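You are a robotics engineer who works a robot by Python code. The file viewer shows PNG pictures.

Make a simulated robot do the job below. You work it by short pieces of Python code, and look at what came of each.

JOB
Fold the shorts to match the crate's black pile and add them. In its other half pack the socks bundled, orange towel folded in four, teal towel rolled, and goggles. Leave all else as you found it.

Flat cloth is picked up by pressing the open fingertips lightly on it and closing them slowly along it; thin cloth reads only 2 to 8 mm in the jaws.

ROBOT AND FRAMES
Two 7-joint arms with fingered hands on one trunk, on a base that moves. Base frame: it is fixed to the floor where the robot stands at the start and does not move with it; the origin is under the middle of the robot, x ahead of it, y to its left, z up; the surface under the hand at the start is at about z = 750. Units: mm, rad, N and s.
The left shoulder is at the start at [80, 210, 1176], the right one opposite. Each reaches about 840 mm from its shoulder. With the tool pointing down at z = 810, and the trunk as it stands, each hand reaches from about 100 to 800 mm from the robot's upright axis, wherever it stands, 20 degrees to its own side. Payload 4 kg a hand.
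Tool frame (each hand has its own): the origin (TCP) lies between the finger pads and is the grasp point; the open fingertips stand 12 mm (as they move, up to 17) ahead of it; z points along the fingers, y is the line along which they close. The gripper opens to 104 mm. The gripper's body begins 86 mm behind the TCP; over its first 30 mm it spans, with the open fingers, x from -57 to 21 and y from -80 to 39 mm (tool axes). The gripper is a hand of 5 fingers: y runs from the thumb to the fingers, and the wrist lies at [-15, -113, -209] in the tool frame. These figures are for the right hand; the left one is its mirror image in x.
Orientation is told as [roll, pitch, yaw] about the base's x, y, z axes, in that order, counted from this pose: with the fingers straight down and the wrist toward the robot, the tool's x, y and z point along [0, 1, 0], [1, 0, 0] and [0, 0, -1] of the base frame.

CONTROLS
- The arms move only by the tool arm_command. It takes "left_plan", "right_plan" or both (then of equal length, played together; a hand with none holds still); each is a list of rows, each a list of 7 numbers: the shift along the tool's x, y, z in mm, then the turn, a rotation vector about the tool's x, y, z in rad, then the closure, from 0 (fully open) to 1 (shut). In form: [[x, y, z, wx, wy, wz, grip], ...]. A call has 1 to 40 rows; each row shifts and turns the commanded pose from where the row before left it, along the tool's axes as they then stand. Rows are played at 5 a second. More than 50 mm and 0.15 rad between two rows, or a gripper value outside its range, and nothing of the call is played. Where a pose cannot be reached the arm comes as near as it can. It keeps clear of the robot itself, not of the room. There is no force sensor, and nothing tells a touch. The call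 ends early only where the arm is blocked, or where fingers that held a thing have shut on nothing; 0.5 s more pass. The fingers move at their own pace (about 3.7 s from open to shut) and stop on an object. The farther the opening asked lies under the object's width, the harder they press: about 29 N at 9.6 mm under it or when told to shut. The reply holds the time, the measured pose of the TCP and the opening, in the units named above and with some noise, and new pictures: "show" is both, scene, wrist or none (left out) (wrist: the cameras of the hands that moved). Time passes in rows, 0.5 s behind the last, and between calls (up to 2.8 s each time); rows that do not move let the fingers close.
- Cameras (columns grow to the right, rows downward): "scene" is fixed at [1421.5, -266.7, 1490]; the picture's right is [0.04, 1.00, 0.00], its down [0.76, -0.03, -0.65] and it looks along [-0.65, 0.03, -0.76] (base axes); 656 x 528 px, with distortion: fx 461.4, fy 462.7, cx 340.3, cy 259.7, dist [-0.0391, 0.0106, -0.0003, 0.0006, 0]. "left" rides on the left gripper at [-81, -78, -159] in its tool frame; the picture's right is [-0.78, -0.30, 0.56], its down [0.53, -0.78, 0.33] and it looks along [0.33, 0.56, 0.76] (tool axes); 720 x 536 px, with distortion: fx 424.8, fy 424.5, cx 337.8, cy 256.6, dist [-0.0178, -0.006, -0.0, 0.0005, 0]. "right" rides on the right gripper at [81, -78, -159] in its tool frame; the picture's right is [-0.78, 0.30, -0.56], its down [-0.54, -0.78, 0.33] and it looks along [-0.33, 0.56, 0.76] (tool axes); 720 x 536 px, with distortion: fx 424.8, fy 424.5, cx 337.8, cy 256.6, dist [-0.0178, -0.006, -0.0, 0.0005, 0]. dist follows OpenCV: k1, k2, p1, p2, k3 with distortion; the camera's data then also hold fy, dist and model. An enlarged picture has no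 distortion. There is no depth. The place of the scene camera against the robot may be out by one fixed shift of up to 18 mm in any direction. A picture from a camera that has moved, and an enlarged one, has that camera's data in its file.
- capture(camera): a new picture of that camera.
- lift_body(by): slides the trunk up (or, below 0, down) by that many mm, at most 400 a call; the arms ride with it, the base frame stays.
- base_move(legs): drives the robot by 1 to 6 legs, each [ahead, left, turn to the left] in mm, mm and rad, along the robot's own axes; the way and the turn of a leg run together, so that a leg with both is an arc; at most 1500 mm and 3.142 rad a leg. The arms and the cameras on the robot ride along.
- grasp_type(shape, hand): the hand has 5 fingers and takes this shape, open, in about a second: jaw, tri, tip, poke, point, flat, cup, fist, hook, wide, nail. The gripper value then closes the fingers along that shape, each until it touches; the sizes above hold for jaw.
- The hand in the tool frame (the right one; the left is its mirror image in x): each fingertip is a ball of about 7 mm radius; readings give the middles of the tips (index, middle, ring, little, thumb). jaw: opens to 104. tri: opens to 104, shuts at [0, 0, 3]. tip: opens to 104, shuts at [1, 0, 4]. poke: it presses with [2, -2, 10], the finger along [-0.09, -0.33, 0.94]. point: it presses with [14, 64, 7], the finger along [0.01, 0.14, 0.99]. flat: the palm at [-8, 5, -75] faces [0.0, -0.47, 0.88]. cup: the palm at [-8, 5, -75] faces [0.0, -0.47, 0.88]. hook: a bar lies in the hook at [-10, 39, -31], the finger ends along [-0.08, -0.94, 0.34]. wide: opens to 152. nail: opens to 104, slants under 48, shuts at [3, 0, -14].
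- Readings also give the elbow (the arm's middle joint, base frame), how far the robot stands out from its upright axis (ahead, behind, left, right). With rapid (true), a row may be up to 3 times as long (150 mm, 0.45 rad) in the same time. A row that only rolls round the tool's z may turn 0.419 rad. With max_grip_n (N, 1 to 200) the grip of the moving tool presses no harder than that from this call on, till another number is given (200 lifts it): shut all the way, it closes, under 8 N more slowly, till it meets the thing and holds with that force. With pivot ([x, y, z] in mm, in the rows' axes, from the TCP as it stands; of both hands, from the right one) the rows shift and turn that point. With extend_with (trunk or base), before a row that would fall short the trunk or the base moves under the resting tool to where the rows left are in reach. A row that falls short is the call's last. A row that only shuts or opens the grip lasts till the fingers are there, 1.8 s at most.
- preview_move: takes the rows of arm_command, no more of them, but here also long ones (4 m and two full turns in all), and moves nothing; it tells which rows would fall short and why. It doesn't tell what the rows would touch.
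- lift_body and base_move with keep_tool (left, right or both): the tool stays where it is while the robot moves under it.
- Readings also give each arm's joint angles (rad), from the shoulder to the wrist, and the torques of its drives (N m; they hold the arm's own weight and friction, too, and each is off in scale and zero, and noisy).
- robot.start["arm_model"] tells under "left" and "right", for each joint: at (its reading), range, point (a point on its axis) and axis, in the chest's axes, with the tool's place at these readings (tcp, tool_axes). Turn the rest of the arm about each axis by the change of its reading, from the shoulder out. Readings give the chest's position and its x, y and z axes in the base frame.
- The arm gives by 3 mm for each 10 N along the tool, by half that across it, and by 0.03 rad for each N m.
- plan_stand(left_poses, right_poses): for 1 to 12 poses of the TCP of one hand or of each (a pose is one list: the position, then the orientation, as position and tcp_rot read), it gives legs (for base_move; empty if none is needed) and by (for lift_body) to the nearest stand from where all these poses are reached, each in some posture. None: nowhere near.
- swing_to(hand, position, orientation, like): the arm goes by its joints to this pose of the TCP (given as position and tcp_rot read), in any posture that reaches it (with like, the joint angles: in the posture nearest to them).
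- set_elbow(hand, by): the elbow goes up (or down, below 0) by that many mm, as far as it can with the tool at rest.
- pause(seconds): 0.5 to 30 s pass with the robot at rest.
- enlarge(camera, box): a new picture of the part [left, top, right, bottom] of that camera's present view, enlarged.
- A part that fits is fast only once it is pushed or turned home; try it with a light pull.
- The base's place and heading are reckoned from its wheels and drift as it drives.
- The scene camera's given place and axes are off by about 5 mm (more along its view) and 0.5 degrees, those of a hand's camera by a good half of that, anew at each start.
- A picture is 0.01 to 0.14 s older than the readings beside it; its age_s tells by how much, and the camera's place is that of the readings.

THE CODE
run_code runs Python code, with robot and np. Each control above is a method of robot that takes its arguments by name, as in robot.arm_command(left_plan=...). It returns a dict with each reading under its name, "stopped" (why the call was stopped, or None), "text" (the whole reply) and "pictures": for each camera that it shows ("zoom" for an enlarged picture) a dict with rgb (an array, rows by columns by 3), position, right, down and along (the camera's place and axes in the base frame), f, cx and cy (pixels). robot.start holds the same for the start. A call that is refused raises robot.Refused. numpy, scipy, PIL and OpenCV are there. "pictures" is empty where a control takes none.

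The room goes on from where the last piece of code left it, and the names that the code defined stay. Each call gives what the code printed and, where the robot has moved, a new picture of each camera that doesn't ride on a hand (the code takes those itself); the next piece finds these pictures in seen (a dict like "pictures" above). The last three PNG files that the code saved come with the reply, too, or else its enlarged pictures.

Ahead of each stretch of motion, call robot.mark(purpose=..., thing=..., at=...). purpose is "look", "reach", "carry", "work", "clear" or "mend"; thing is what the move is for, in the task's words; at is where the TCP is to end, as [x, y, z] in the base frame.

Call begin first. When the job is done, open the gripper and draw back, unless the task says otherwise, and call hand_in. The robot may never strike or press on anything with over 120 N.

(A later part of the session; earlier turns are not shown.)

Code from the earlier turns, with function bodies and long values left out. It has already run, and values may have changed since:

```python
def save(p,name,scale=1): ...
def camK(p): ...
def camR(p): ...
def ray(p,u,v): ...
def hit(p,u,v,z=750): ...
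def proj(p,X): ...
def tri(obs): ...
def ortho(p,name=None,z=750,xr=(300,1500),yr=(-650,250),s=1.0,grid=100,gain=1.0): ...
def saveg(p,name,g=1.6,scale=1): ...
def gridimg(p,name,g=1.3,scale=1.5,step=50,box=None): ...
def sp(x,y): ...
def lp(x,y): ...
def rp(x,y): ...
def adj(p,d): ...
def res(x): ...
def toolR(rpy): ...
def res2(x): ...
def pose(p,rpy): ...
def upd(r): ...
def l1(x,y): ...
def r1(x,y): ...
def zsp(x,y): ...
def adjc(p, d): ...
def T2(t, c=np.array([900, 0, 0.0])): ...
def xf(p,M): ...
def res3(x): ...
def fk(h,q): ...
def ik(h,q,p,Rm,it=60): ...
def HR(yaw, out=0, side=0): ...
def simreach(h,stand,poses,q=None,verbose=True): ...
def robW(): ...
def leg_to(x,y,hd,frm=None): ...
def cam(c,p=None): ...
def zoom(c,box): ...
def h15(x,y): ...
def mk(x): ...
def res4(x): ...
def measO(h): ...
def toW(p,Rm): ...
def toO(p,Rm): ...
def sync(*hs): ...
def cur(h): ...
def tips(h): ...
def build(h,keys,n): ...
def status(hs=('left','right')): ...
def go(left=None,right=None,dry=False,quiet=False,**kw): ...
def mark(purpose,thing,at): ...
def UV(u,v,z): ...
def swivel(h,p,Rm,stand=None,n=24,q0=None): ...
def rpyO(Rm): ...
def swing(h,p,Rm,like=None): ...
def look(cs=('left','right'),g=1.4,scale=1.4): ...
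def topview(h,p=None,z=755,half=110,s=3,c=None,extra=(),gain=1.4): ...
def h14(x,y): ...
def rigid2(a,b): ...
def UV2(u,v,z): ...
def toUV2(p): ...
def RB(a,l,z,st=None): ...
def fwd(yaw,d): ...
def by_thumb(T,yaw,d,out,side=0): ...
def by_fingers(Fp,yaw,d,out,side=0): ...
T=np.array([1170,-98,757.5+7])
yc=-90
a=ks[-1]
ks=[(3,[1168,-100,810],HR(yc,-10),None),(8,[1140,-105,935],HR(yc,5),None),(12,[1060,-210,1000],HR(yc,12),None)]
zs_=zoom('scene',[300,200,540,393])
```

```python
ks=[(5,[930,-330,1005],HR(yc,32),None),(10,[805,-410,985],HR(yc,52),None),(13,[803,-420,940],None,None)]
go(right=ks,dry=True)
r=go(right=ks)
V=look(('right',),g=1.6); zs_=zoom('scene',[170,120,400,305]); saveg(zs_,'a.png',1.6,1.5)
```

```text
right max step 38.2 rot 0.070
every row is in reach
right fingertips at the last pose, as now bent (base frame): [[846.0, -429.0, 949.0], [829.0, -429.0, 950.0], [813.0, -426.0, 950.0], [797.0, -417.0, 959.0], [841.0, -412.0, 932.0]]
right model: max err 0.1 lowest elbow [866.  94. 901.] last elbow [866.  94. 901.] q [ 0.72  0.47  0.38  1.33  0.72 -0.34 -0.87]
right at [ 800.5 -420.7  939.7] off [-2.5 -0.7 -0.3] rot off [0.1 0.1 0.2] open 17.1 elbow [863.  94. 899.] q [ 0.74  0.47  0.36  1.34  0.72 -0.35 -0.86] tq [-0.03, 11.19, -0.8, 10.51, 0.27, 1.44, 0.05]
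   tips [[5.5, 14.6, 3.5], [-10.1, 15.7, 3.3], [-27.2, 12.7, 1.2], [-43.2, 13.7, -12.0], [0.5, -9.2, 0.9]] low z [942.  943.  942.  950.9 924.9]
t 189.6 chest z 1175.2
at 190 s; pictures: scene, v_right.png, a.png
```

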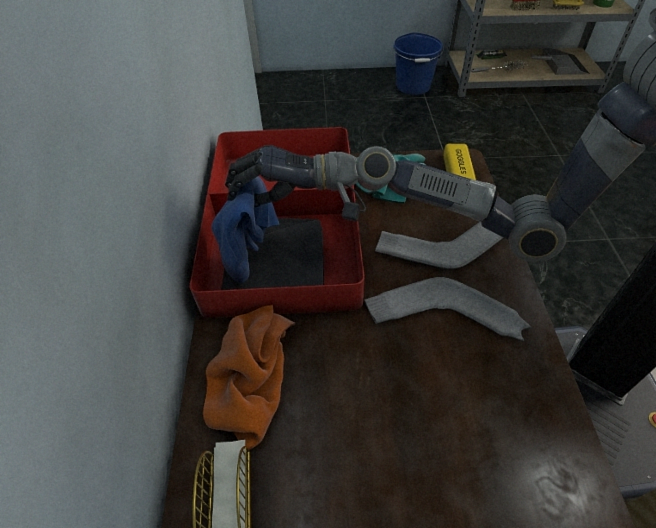

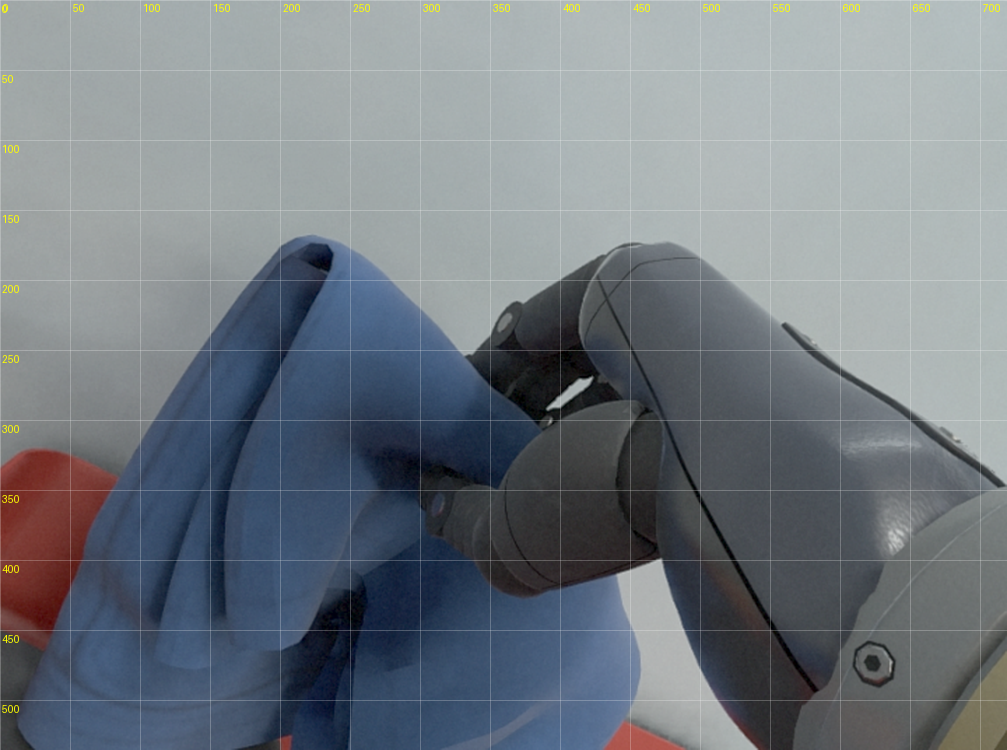

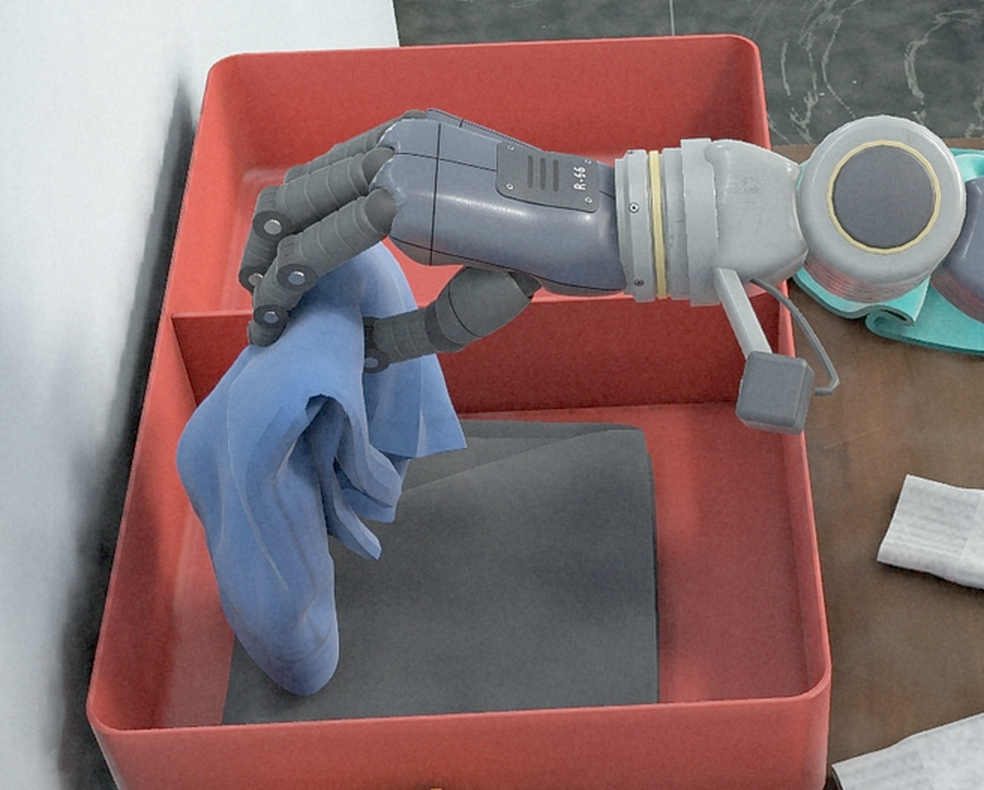

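```python
print([hit(zs_,467/1.5,448/1.5,z).round() for z in(820,840,860)],[hit(zs_,305/1.5,693/1.5,z).round() for z in(790,810,830)],[hit(zs_,378/1.5,558/1.5,z).round() for z in(830,850,870)])
ks=[(4,[803,-468,925],HR(yc,52),None),(6,[803,-466,898],HR(yc,52),None),(11,[803,-425,880],HR(yc,50),None),(15,[803,-385,862],HR(yc,47),None)]
go(right=ks,dry=True)
r=go(right=ks)
V=look(('right',),g=1.8); zs_=zoom('scene',[170,120,400,305]); saveg(zs_,'a.png',1.6,1.5)
```

```text
[array([ 760., -370.,  820.]), array([ 780., -367.,  840.]), array([ 800., -364.,  860.])] [array([ 880., -439.,  790.]), array([ 895., -435.,  810.]), array([ 911., -430.,  830.])] [array([ 837., -405.,  830.]), array([ 855., -401.,  850.]), array([ 873., -396.,  870.])]
right max step 19.2 rot 0.013
every row is in reach
right fingertips at the last pose, as now bent (base frame): [[845.0, -395.0, 870.0], [828.0, -394.0, 871.0], [812.0, -392.0, 871.0], [796.0, -384.0, 881.0], [839.0, -376.0, 855.0]]
right model: max err 0.2 lowest elbow [851. 137. 885.] last elbow [851. 137. 885.] q [ 0.81  0.32  0.24  1.32  0.84 -0.26 -0.92]
right at [ 800.6 -385.8  861.7] off [-2.4 -0.8 -0.3] rot off [-0.2  0.1 -0.1] open 17.1 elbow [851. 137. 884.] q [ 0.81  0.32  0.24  1.32  0.86 -0.26 -0.93] tq [0.55, 9.95, -0.55, 10.0, 0.22, 1.22, 0.0]
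   tips [[5.5, 14.6, 3.5], [-10.1, 15.7, 3.3], [-27.2, 12.7, 1.2], [-43.2, 13.7, -12.0], [0.5, -9.2, 0.9]] low z [863.  864.  863.2 873.  847.3]
t 196.2 chest z 1175.2
at 197 s; pictures: scene, v_right.png, a.png
```

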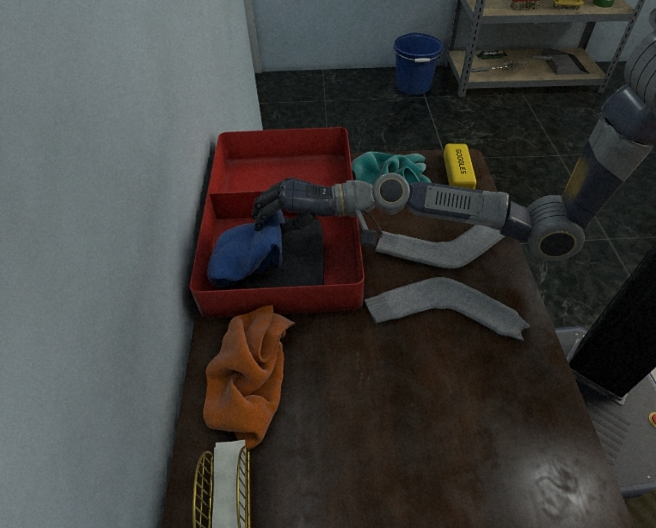

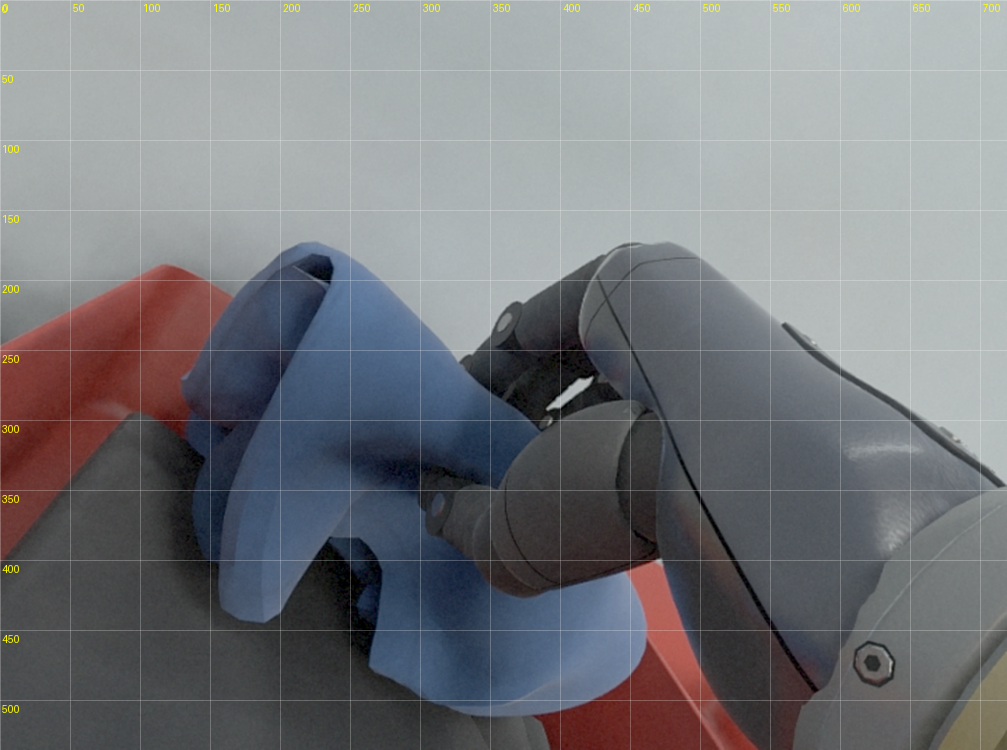

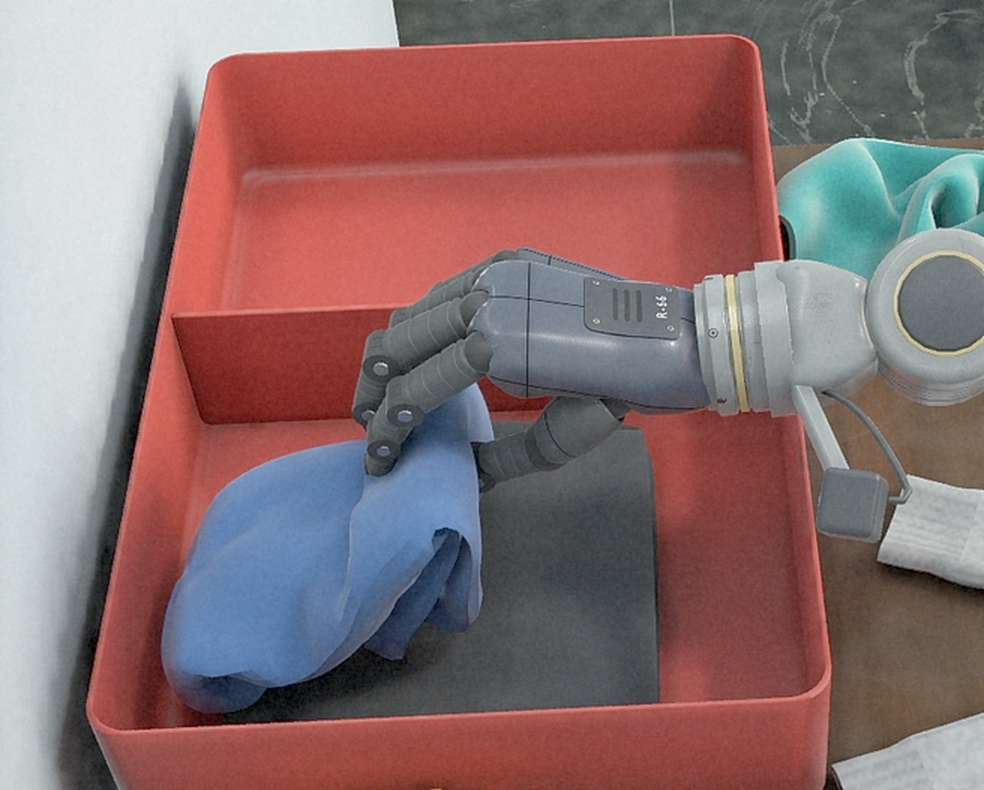

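```python
ks=[(5,[803,-348,850],HR(yc,41),None),(10,[803,-318,832],HR(yc,32),None)]
r=go(right=ks)
V=look(('right',),g=1.8); zs_=zoom('scene',[190,180,370,325]); saveg(zs_,'a.png',1.8,1.5)
```

```text
right at [ 801.4 -317.9  832.6] off [-1.6  0.1  0.6] rot off [0.2 0.  0. ] open 15.7 elbow [860. 172. 878.] q [ 0.66  0.2   0.42  1.57  0.34 -0.6  -0.45] tq [-0.12, 7.07, -0.87, 10.05, 0.21, 1.69, 0.06]
   tips [[5.9, 15.1, 2.9], [-9.6, 14.7, 3.0], [-26.9, 11.8, -0.7], [-42.7, 13.6, -11.4], [1.4, -9.4, 1.7]] low z [831.1 830.8 832.4 842.5 819.2]
t 202.2 chest z 1175.2
at 203 s; pictures: scene, v_right.png, a.png
```

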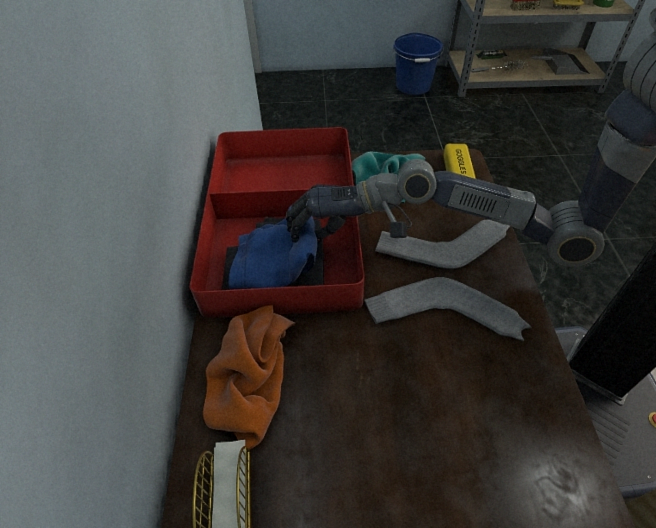

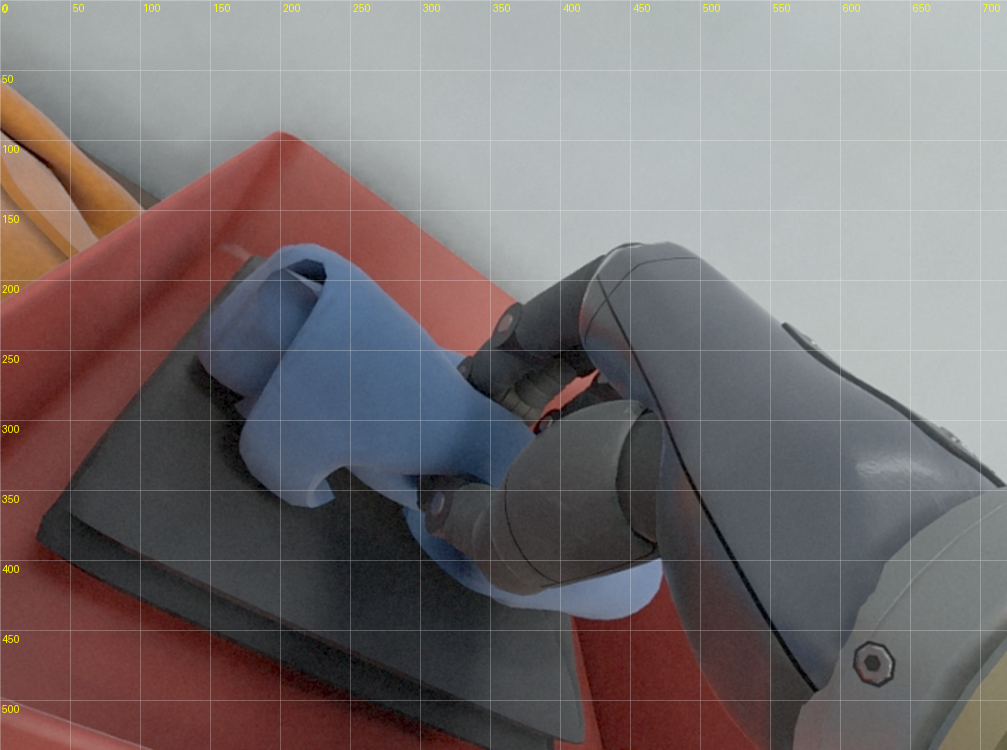

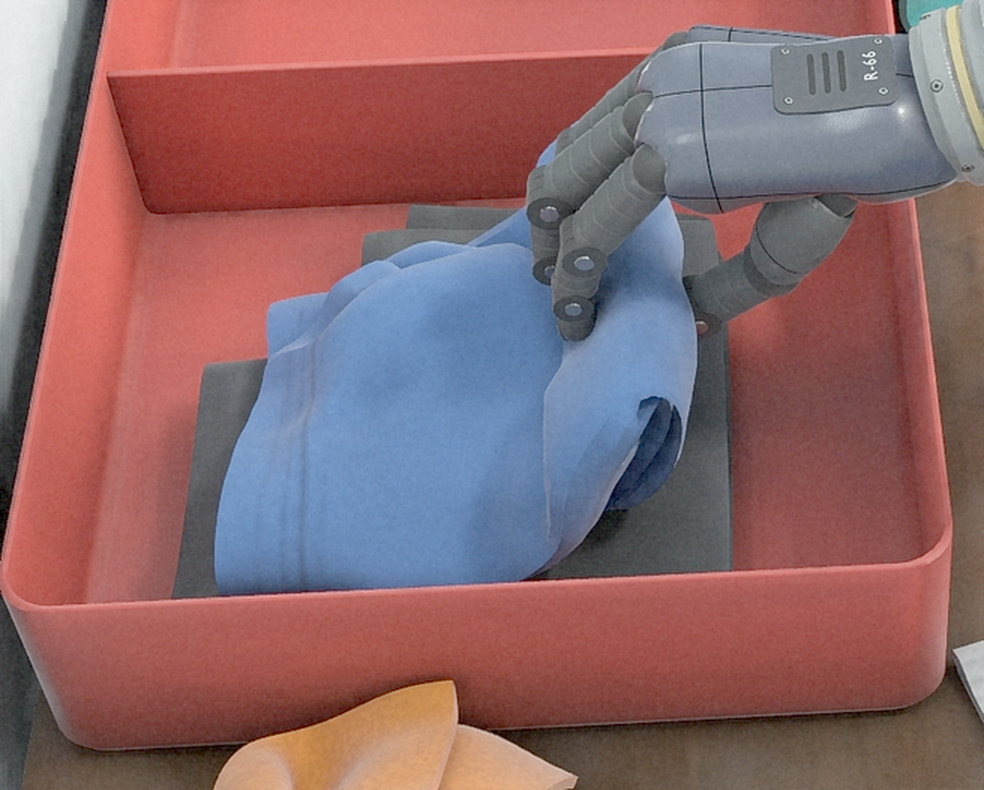

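```python
Fp=np.array([804,-322,803.])
ks=[(3,[803,-312,818],HR(yc,24),None),(6,[804,-310,804],HR(yc,17),None)]
ks+=[(t,*by_fingers(Fp+[0,dy,dz],yc,d,o)) for t,d,o,dy,dz in((9,40,12,0,0),(16,74,4,4,0))]
mark('clear','shorts',[804,-300,900])
r=go(right=ks)
V=look(('right',),g=1.8); zs_=zoom('scene',[190,180,370,325]); saveg(zs_,'a.png',1.8,1.5)
```

```text
right at [ 802.9 -280.4  805.1] off [-1.1  0.4  0.7] rot off [-0.1 -0.1  0. ] open 60.9 elbow [869. 114. 892.] q [ 0.67  0.4   0.42  1.53  0.03 -1.2  -0.29] tq [0.55, 7.56, -0.78, 7.19, 0.1, 0.71, -0.02]
   tips [[5.8, 36.3, 4.1], [-11.5, 36.9, 3.8], [-28.4, 37.9, 0.9], [-42.9, 39.1, -12.6], [-0.1, -38.2, 3.2]] low z [796.6 796.9 799.9 813.4 792.2]
t 207.3 chest z 1175.2
at 208 s; pictures: scene, v_right.png, a.png
```

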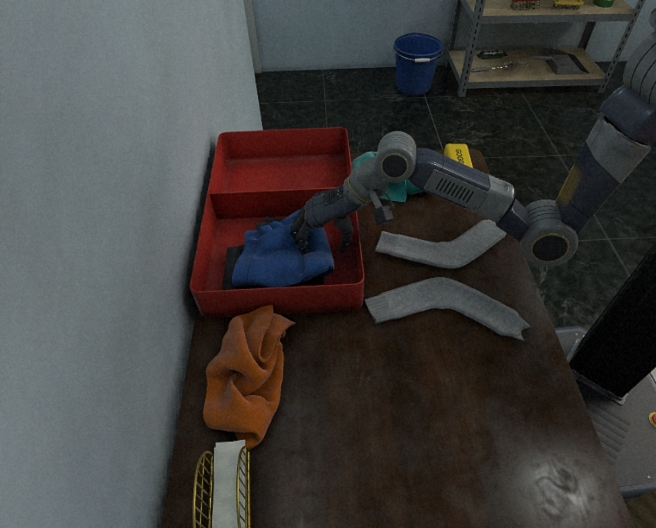

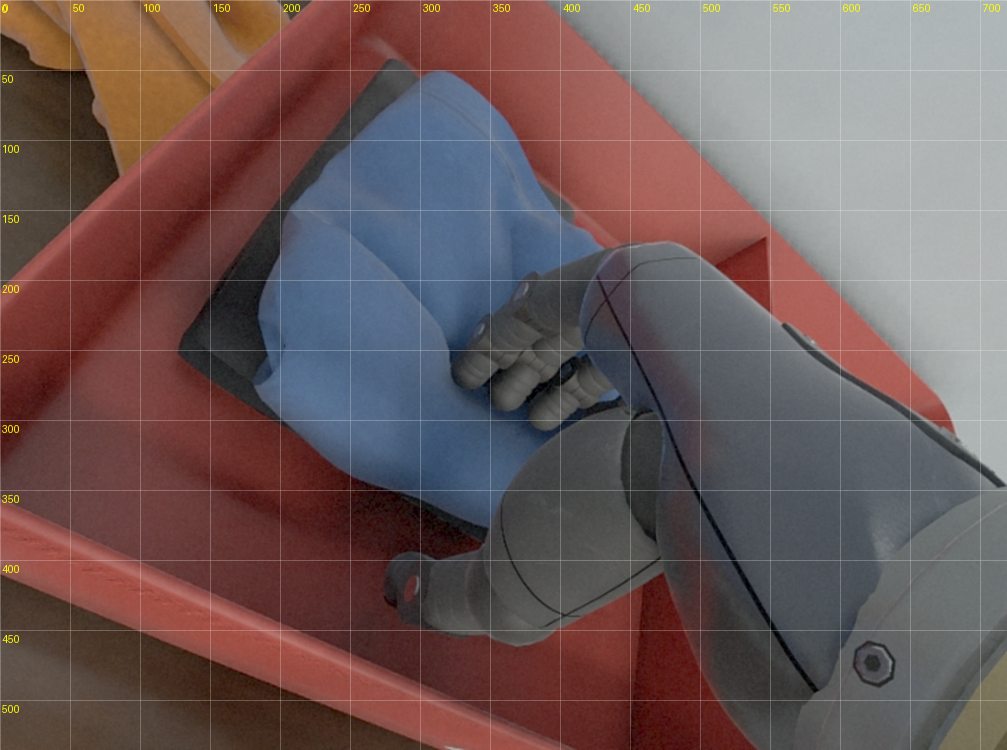

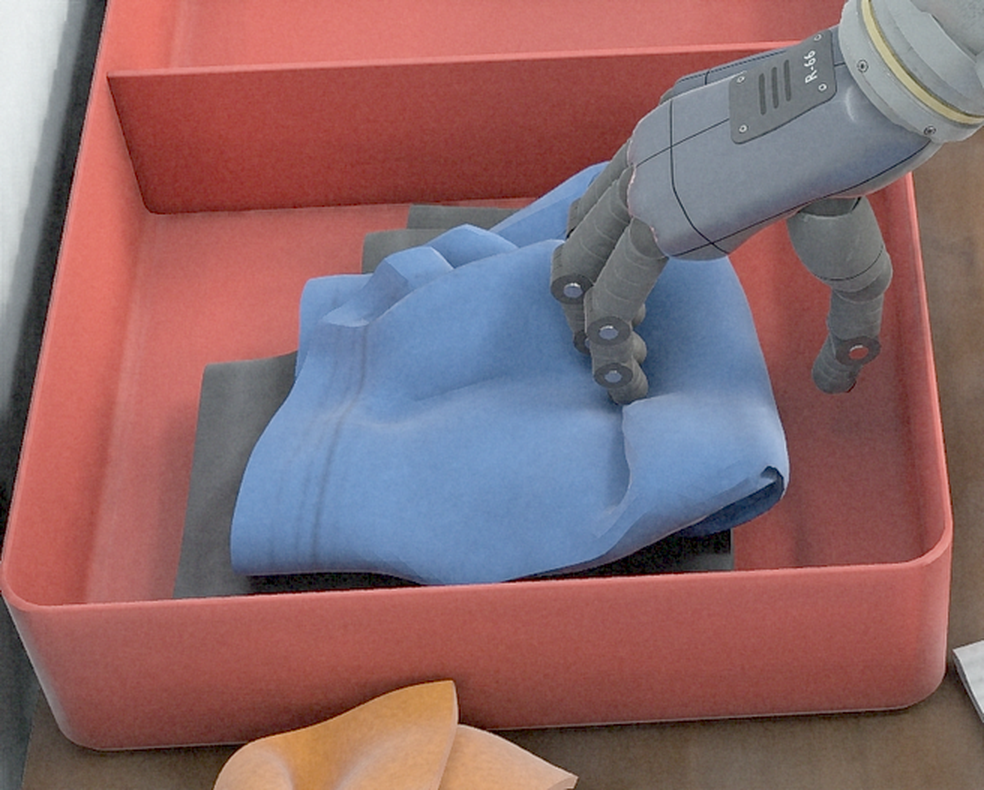

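```python
r=go(right=[(2,[804,-284,835],None,None),(6,[745,-250,905],HR(-90,4),.45)])
V=look(('right',),g=1.6); zs_=zoom('scene',[190,180,370,325]); saveg(zs_,'a.png',1.8,1.5)
ortho(V['right'],'b.png',z=795,xr=(650,950),yr=(-540,-200),s=2.6,gain=1.6,grid=50)
```

```text
right at [ 743.9 -249.1  905.2] off [-1.1  0.9  0.2] rot off [ 0.1 -0.1 -0. ] open 57.2 elbow [855.  69. 911.] q [ 0.82  0.56  0.46  1.73  0.07 -1.58 -0.44] tq [0.35, 10.07, -1.48, 7.21, 0.32, 1.13, -0.01]
   tips [[6.0, 35.1, 3.4], [-11.0, 36.4, 4.3], [-26.9, 36.1, 1.3], [-43.2, 38.4, -12.2], [0.3, -36.2, 3.1]] low z [897.2 896.4 899.3 912.9 892.6]
t 212.4 chest z 1175.2
at 213 s; pictures: scene, v_right.png, a.png, b.png
```

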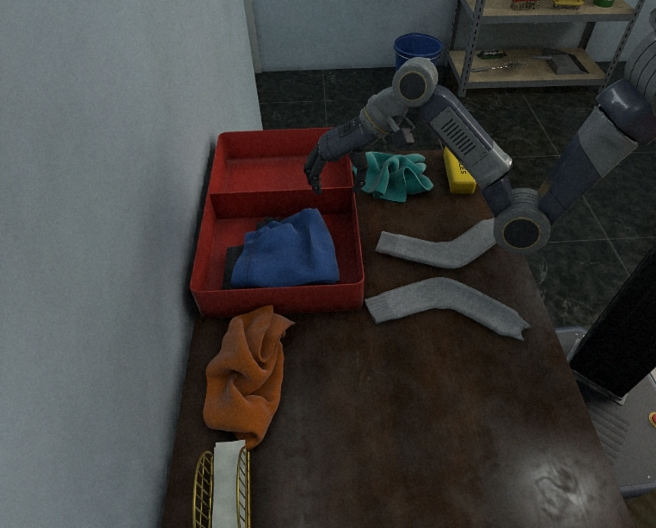

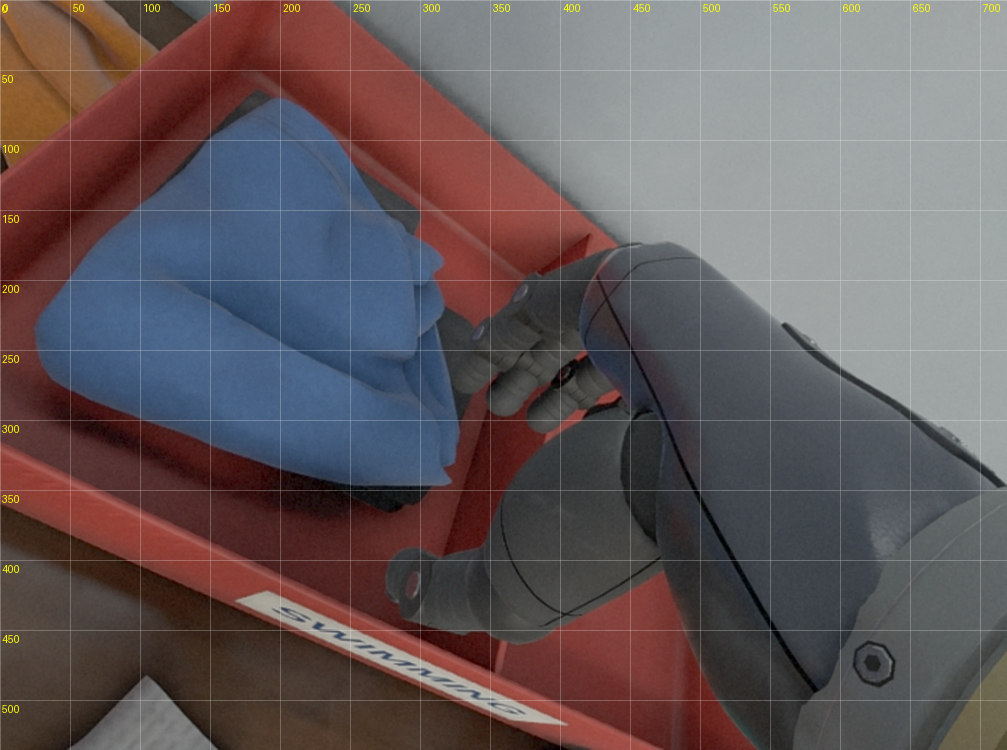

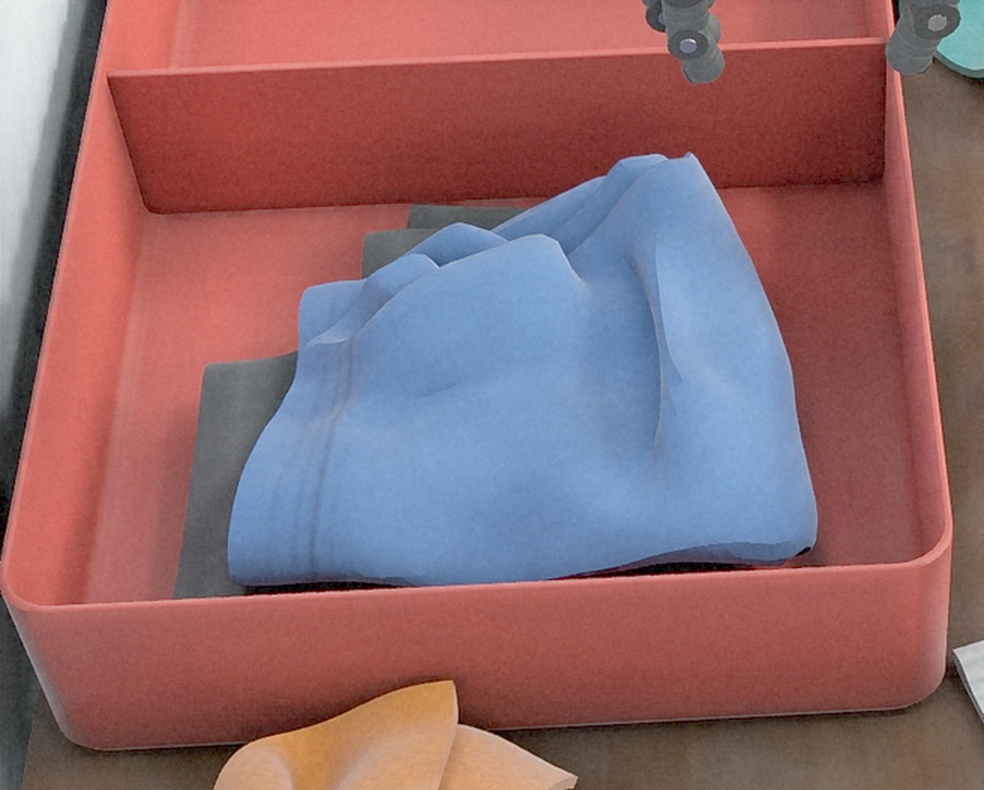

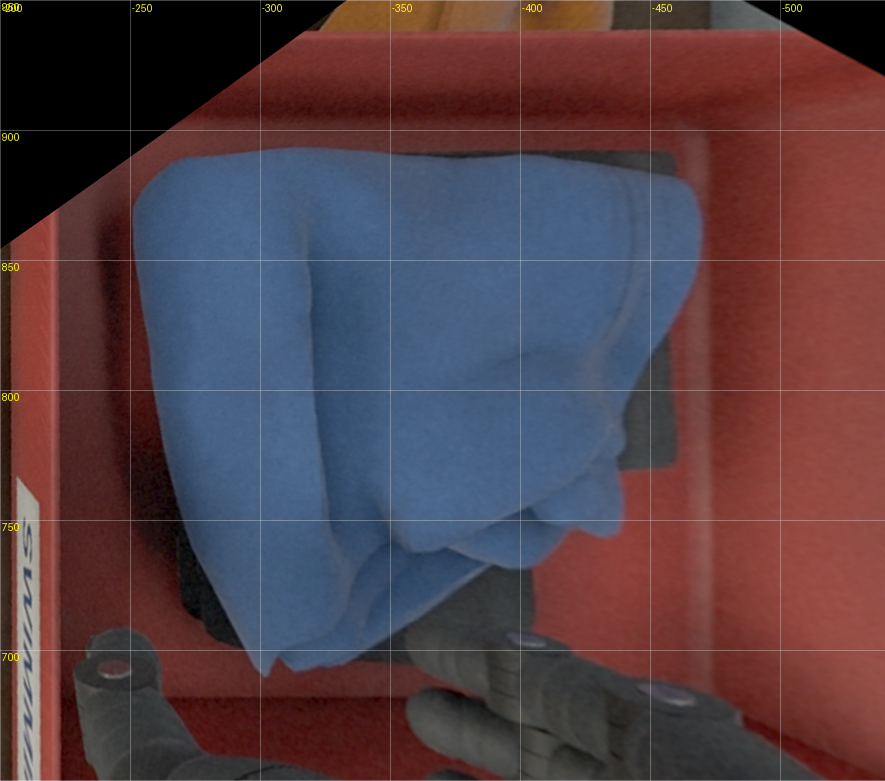

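```python
zA=zoom('right',[190,130,390,380]); gridimg(zA,'a.png',g=2.0,scale=1.5)
zB=zoom('scene',[235,200,345,270]); gridimg(zB,'b.png',g=2.0,scale=1.6)
Vr=V['right']
for n,a,b in[('fold outer tip',(688,153),(451,484)),('waist seam corner',(232,578),(282,100)),('bump',(548,237),(412,355)),('waist outer',(303,290),(443,262)),('fold seam end',(815,540),(40,335))]:
    print(n,tri([(zs_,a[0]/1.5,a[1]/1.5),(Vr,*h14(*b))]))
```

```text
fold outer tip (array([ 693.99854532, -296.29857901,  801.06664876]), [np.float64(1.228031385315062), np.float64(1.2280313853152507)])
waist seam corner (array([ 881.47450806, -459.64640951,  790.60388214]), [np.float64(7.161782232137925), np.float64(7.161782232137586)])
bump (array([ 743.05098672, -349.13696079,  806.03821061]), [np.float64(0.9772316692835897), np.float64(0.9772316692834003)])
waist outer (array([ 741.83823115, -445.58510201,  781.97382495]), [np.float64(1.991063015770338), np.float64(1.9910630157704092)])
fold seam end (array([ 884.98992734, -258.16098495,  798.82538756]), [np.float64(4.887222855228005), np.float64(4.8872228552280665)])
at 216 s; pictures: a.png, b.png
```

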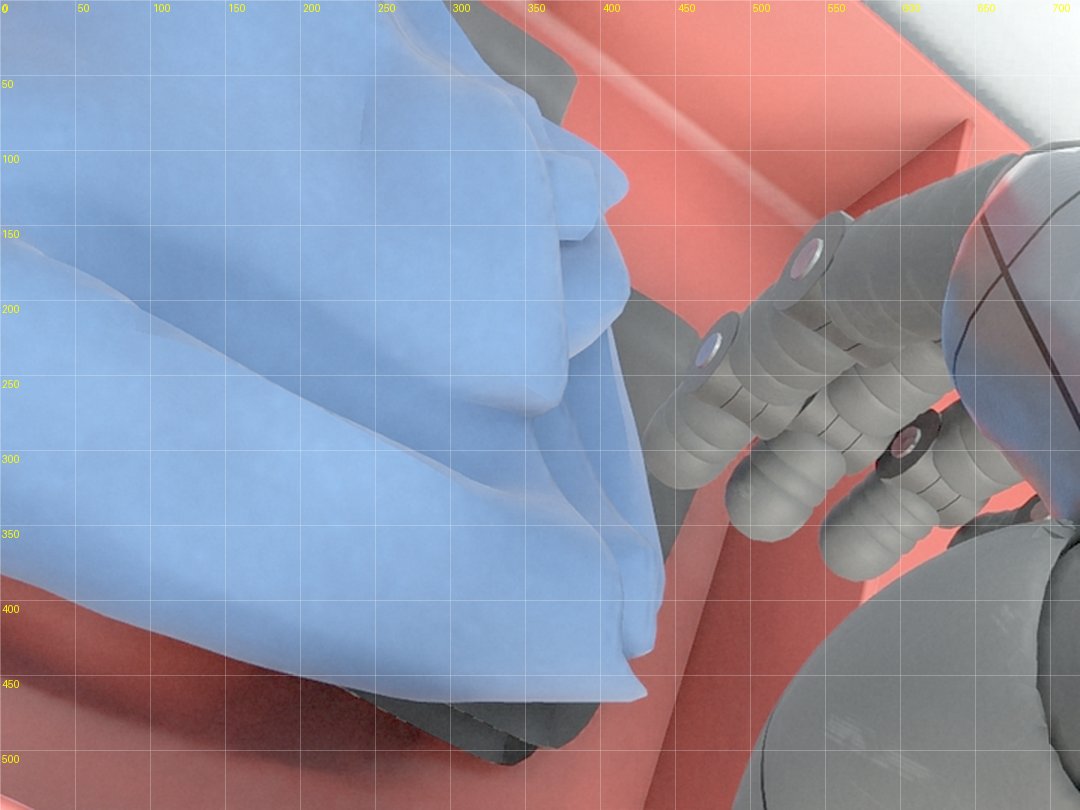

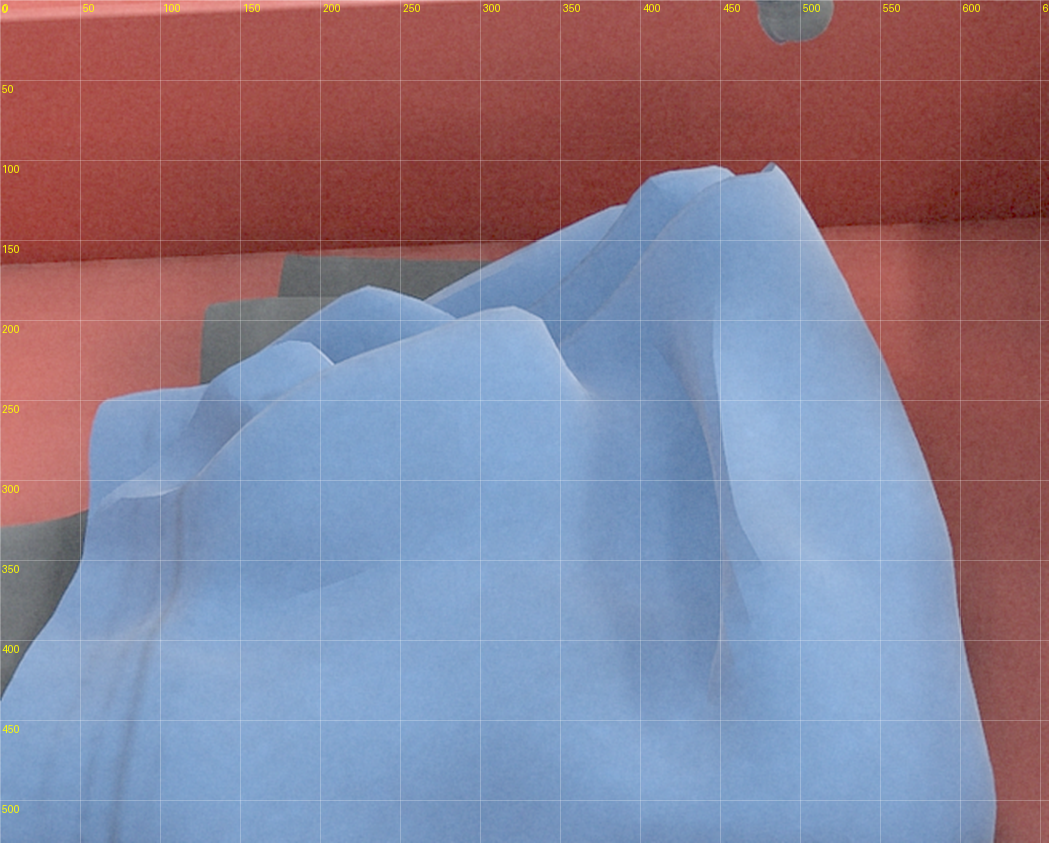

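```python
poses=[((760,-270,900),HR(-175,-5)),((785,-290,880),HR(101,-13)),((785,-292,795),HR(101,-13)),((790,-320,800),HR(101,-22)),((800,-350,920),HR(92,-30)),((802,-410,925),HR(90,-42)),((802,-335,803),HR(90,-32)),((802,-295,803),HR(90,-22))]
_=simreach('right',robW(),poses)
print('near wall inner top',[hit(Vr,*h14(u,v),832).round() for u,v in((5,447),(250,580),(500,700))])
```

```text
right [ 760 -270  900] err 0.0 elbow [913.   7. 968.] q [ 0.55  0.87  0.45  1.25 -0.93 -1.82  1.09]
right [ 785 -290  880] err 0.0 elbow [ 911.  -67. 1089.] q [ 0.66  1.31  1.04  0.54 -1.19 -1.97  2.62]
right [ 785 -292  795] err 0.0 elbow [ 887.  -63. 1066.] q [ 0.74  1.23  1.07  0.32 -1.16 -1.78  2.75]
right [ 790 -320  800] err 0.1 elbow [ 903.  -59. 1062.] q [ 0.68  1.21  1.09  0.46 -1.11 -1.68  2.69]
right [ 800 -350  920] err 0.2 elbow [ 927.  -68. 1111.] q [ 0.61  1.38  1.08  0.64 -1.11 -1.81  2.77]
right [ 802 -410  925] err 0.1 elbow [ 916.  -73. 1119.] q [ 0.65  1.41  1.09  0.53 -1.05 -1.58  2.86]
right [ 802 -335  803] err 0.3 elbow [ 935.  -44. 1050.] q [ 0.56  1.16  1.15  0.69 -1.03 -1.59  2.79]
right [ 802 -295  803] err 0.1 elbow [ 933.  -45. 1050.] q [ 0.57  1.16  1.15  0.67 -1.09 -1.75  2.8 ]
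near wall inner top [array([ 861., -213.,  832.]), array([ 773., -208.,  832.]), array([ 656., -206.,  832.])]
at 216 s; pictures: none, as the robot has not moved
```

```python
yp=99
Fp=np.array([788,-256,778.]); a=by_fingers(Fp,yp,84,-13)
print(a[0])
ks=[(11,[765,-265,895],HR(-175,-8),None),(22,a[0]+[0,-4,75],HR(yp,-16),a[2])]
go(right=ks+[(26,a[0]+[0,0,20],a[1],None),(29,a[0],None,None)],dry=True)
```

```text
[ 794.26109212 -295.53097987  791.34542454]
right max step 16.9 rot 0.137
every row is in reach
right fingertips at the last pose, as now bent (base frame): [[815.0, -261.0, 780.0], [831.0, -257.0, 780.0], [847.0, -253.0, 783.0], [862.0, -246.0, 795.0], [834.0, -328.0, 797.0]]
right model: max err 0.2 lowest elbow [862.  71. 911.] last elbow [ 875.  -63. 1062.] q [ 0.78  1.22  0.88  0.25 -0.95 -1.79  2.84]
at 218 s; pictures: scene
```

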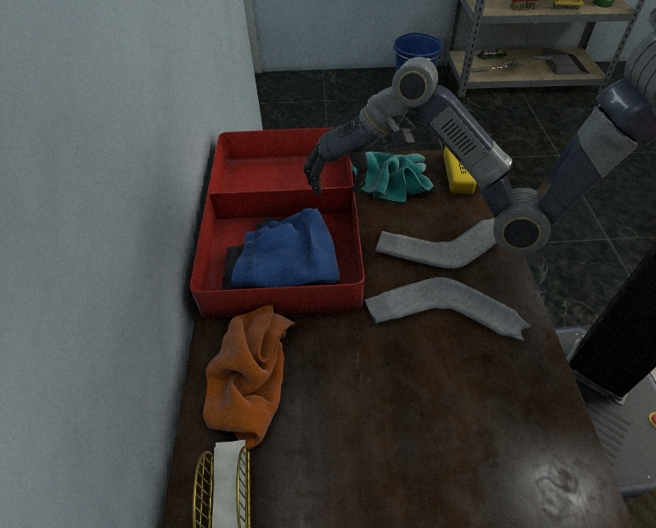

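```python
mark('mend','shorts',a[0])
r=go(right=ks+[(26,a[0]+[0,0,24],a[1],None)])
V=look(('right',),g=1.6); zs_=zoom('scene',[220,160,400,305]); saveg(zs_,'a.png',1.8,1.5)
```

```text
right at [ 792.3 -295.2  815.3] off [-2.   0.3 -0. ] rot off [-0.2  0.3 -0.1] open 71.6 elbow [ 887.  -61. 1057.] q [ 0.73  1.21  0.84  0.39 -0.92 -1.87  2.78] tq [0.19, 14.76, -1.84, 5.47, -0.12, -0.91, -0.02]
   tips [[6.2, 42.4, 3.1], [-10.7, 42.0, 4.1], [-28.0, 43.0, 1.5], [-42.2, 42.3, -11.7], [-0.1, -43.0, 2.9]] low z [795.7 794.7 796.9 809.9 815.2]
t 223.7 chest z 1176.0
at 224 s; pictures: scene, v_right.png, a.png
```

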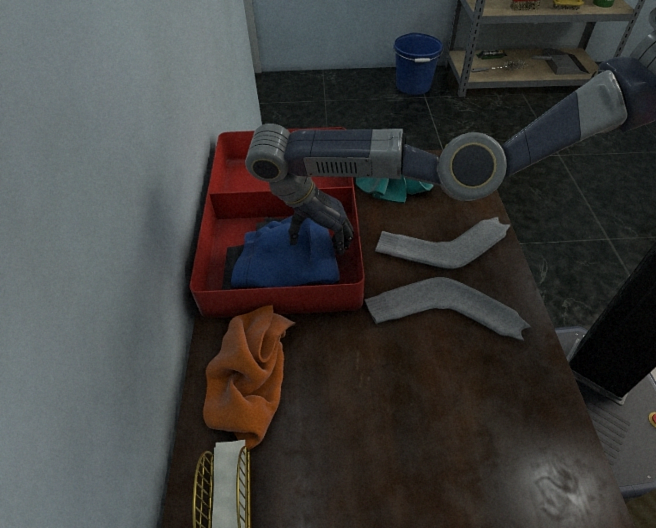

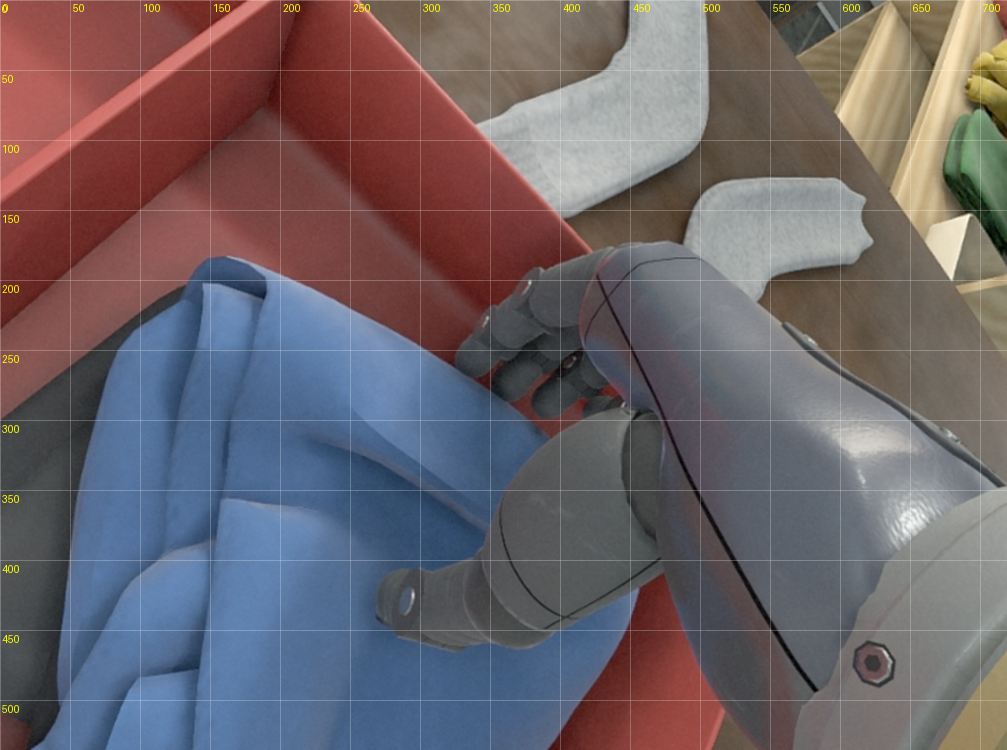

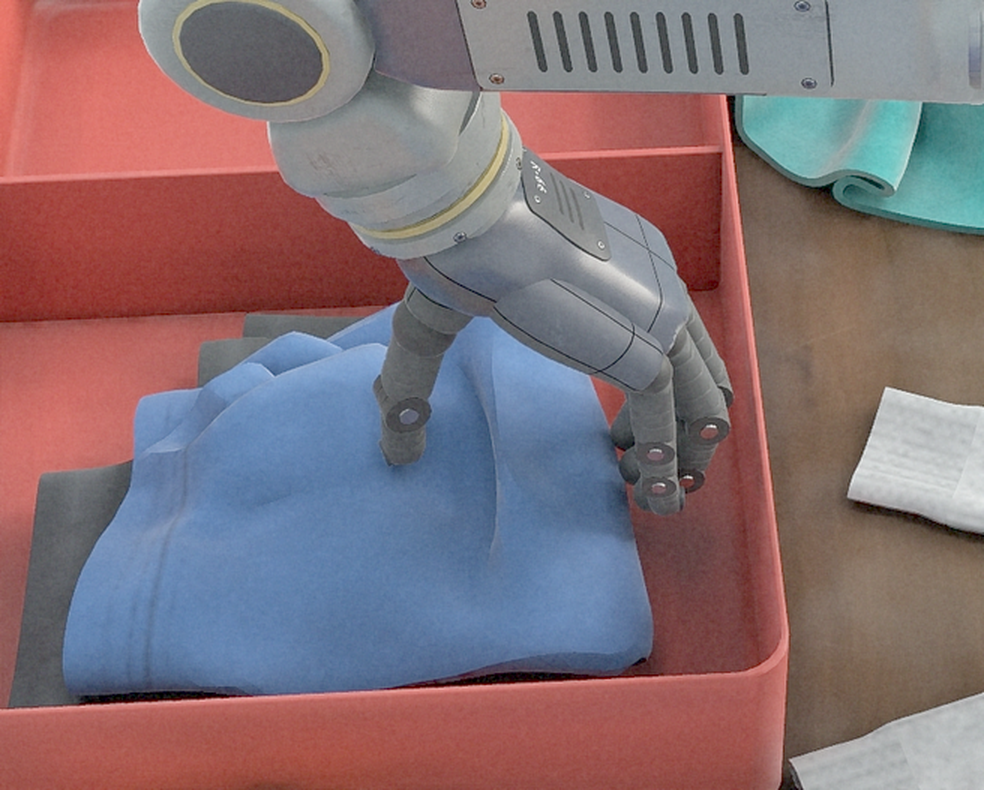

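```python
def Fq(s,z): return np.array([788,-256,0.])-fwd(yp,s)+[0,0,z]
ks=[(4,*by_fingers(Fq(0,778),yp,84,-13)),(7,*by_fingers(Fq(12,779),yp,72,-15)),(9,*by_fingers(Fq(19,788),yp,64,-15)),(13,*by_fingers(Fq(38,789),yp,44,-19)),(16,*by_fingers(Fq(50,789),yp,31,-24))]
ks+=[(19,ks[-1][1]+[0,-1,2],None,1.0),(21,None,None,None)]
go(right=ks,dry=True)
r=go(right=ks,max_grip_n=10)
V=look(('right',),g=1.6); zs_=zoom('scene',[200,160,380,305]); saveg(zs_,'a.png',1.8,1.5)
```

```text
right max step 9.1 rot 0.029
every row is in reach
right fingertips at the last pose, as now bent (base frame): [[818.0, -281.0, 781.0], [835.0, -278.0, 781.0], [851.0, -272.0, 783.0], [864.0, -265.0, 795.0], [839.0, -356.0, 816.0]]
right model: max err 0.3 lowest elbow [ 904.  -47. 1037.] last elbow [ 904.  -47. 1038.] q [ 0.67  1.13  0.87  0.56 -0.86 -1.73  2.73]
right at [ 796.2 -318.6  801.8] off [-1.5  0.2  0.8] rot off [-0.1 -0.   0.3] open 13.0 elbow [ 905.  -47. 1034.] q [ 0.66  1.12  0.86  0.59 -0.84 -1.74  2.71] tq [0.16, 14.12, -2.68, 5.13, -0.01, -0.19, 0.0]
   tips [[6.1, 11.9, 3.9], [-11.0, 11.7, 2.9], [-27.8, 9.4, 0.9], [-43.4, 9.6, -12.0], [1.4, -11.8, 2.7]] low z [786.4 787.4 790.1 801.8 797.2]
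t 231.7 chest z 1176.0
at 232 s; pictures: scene, v_right.png, a.png
```

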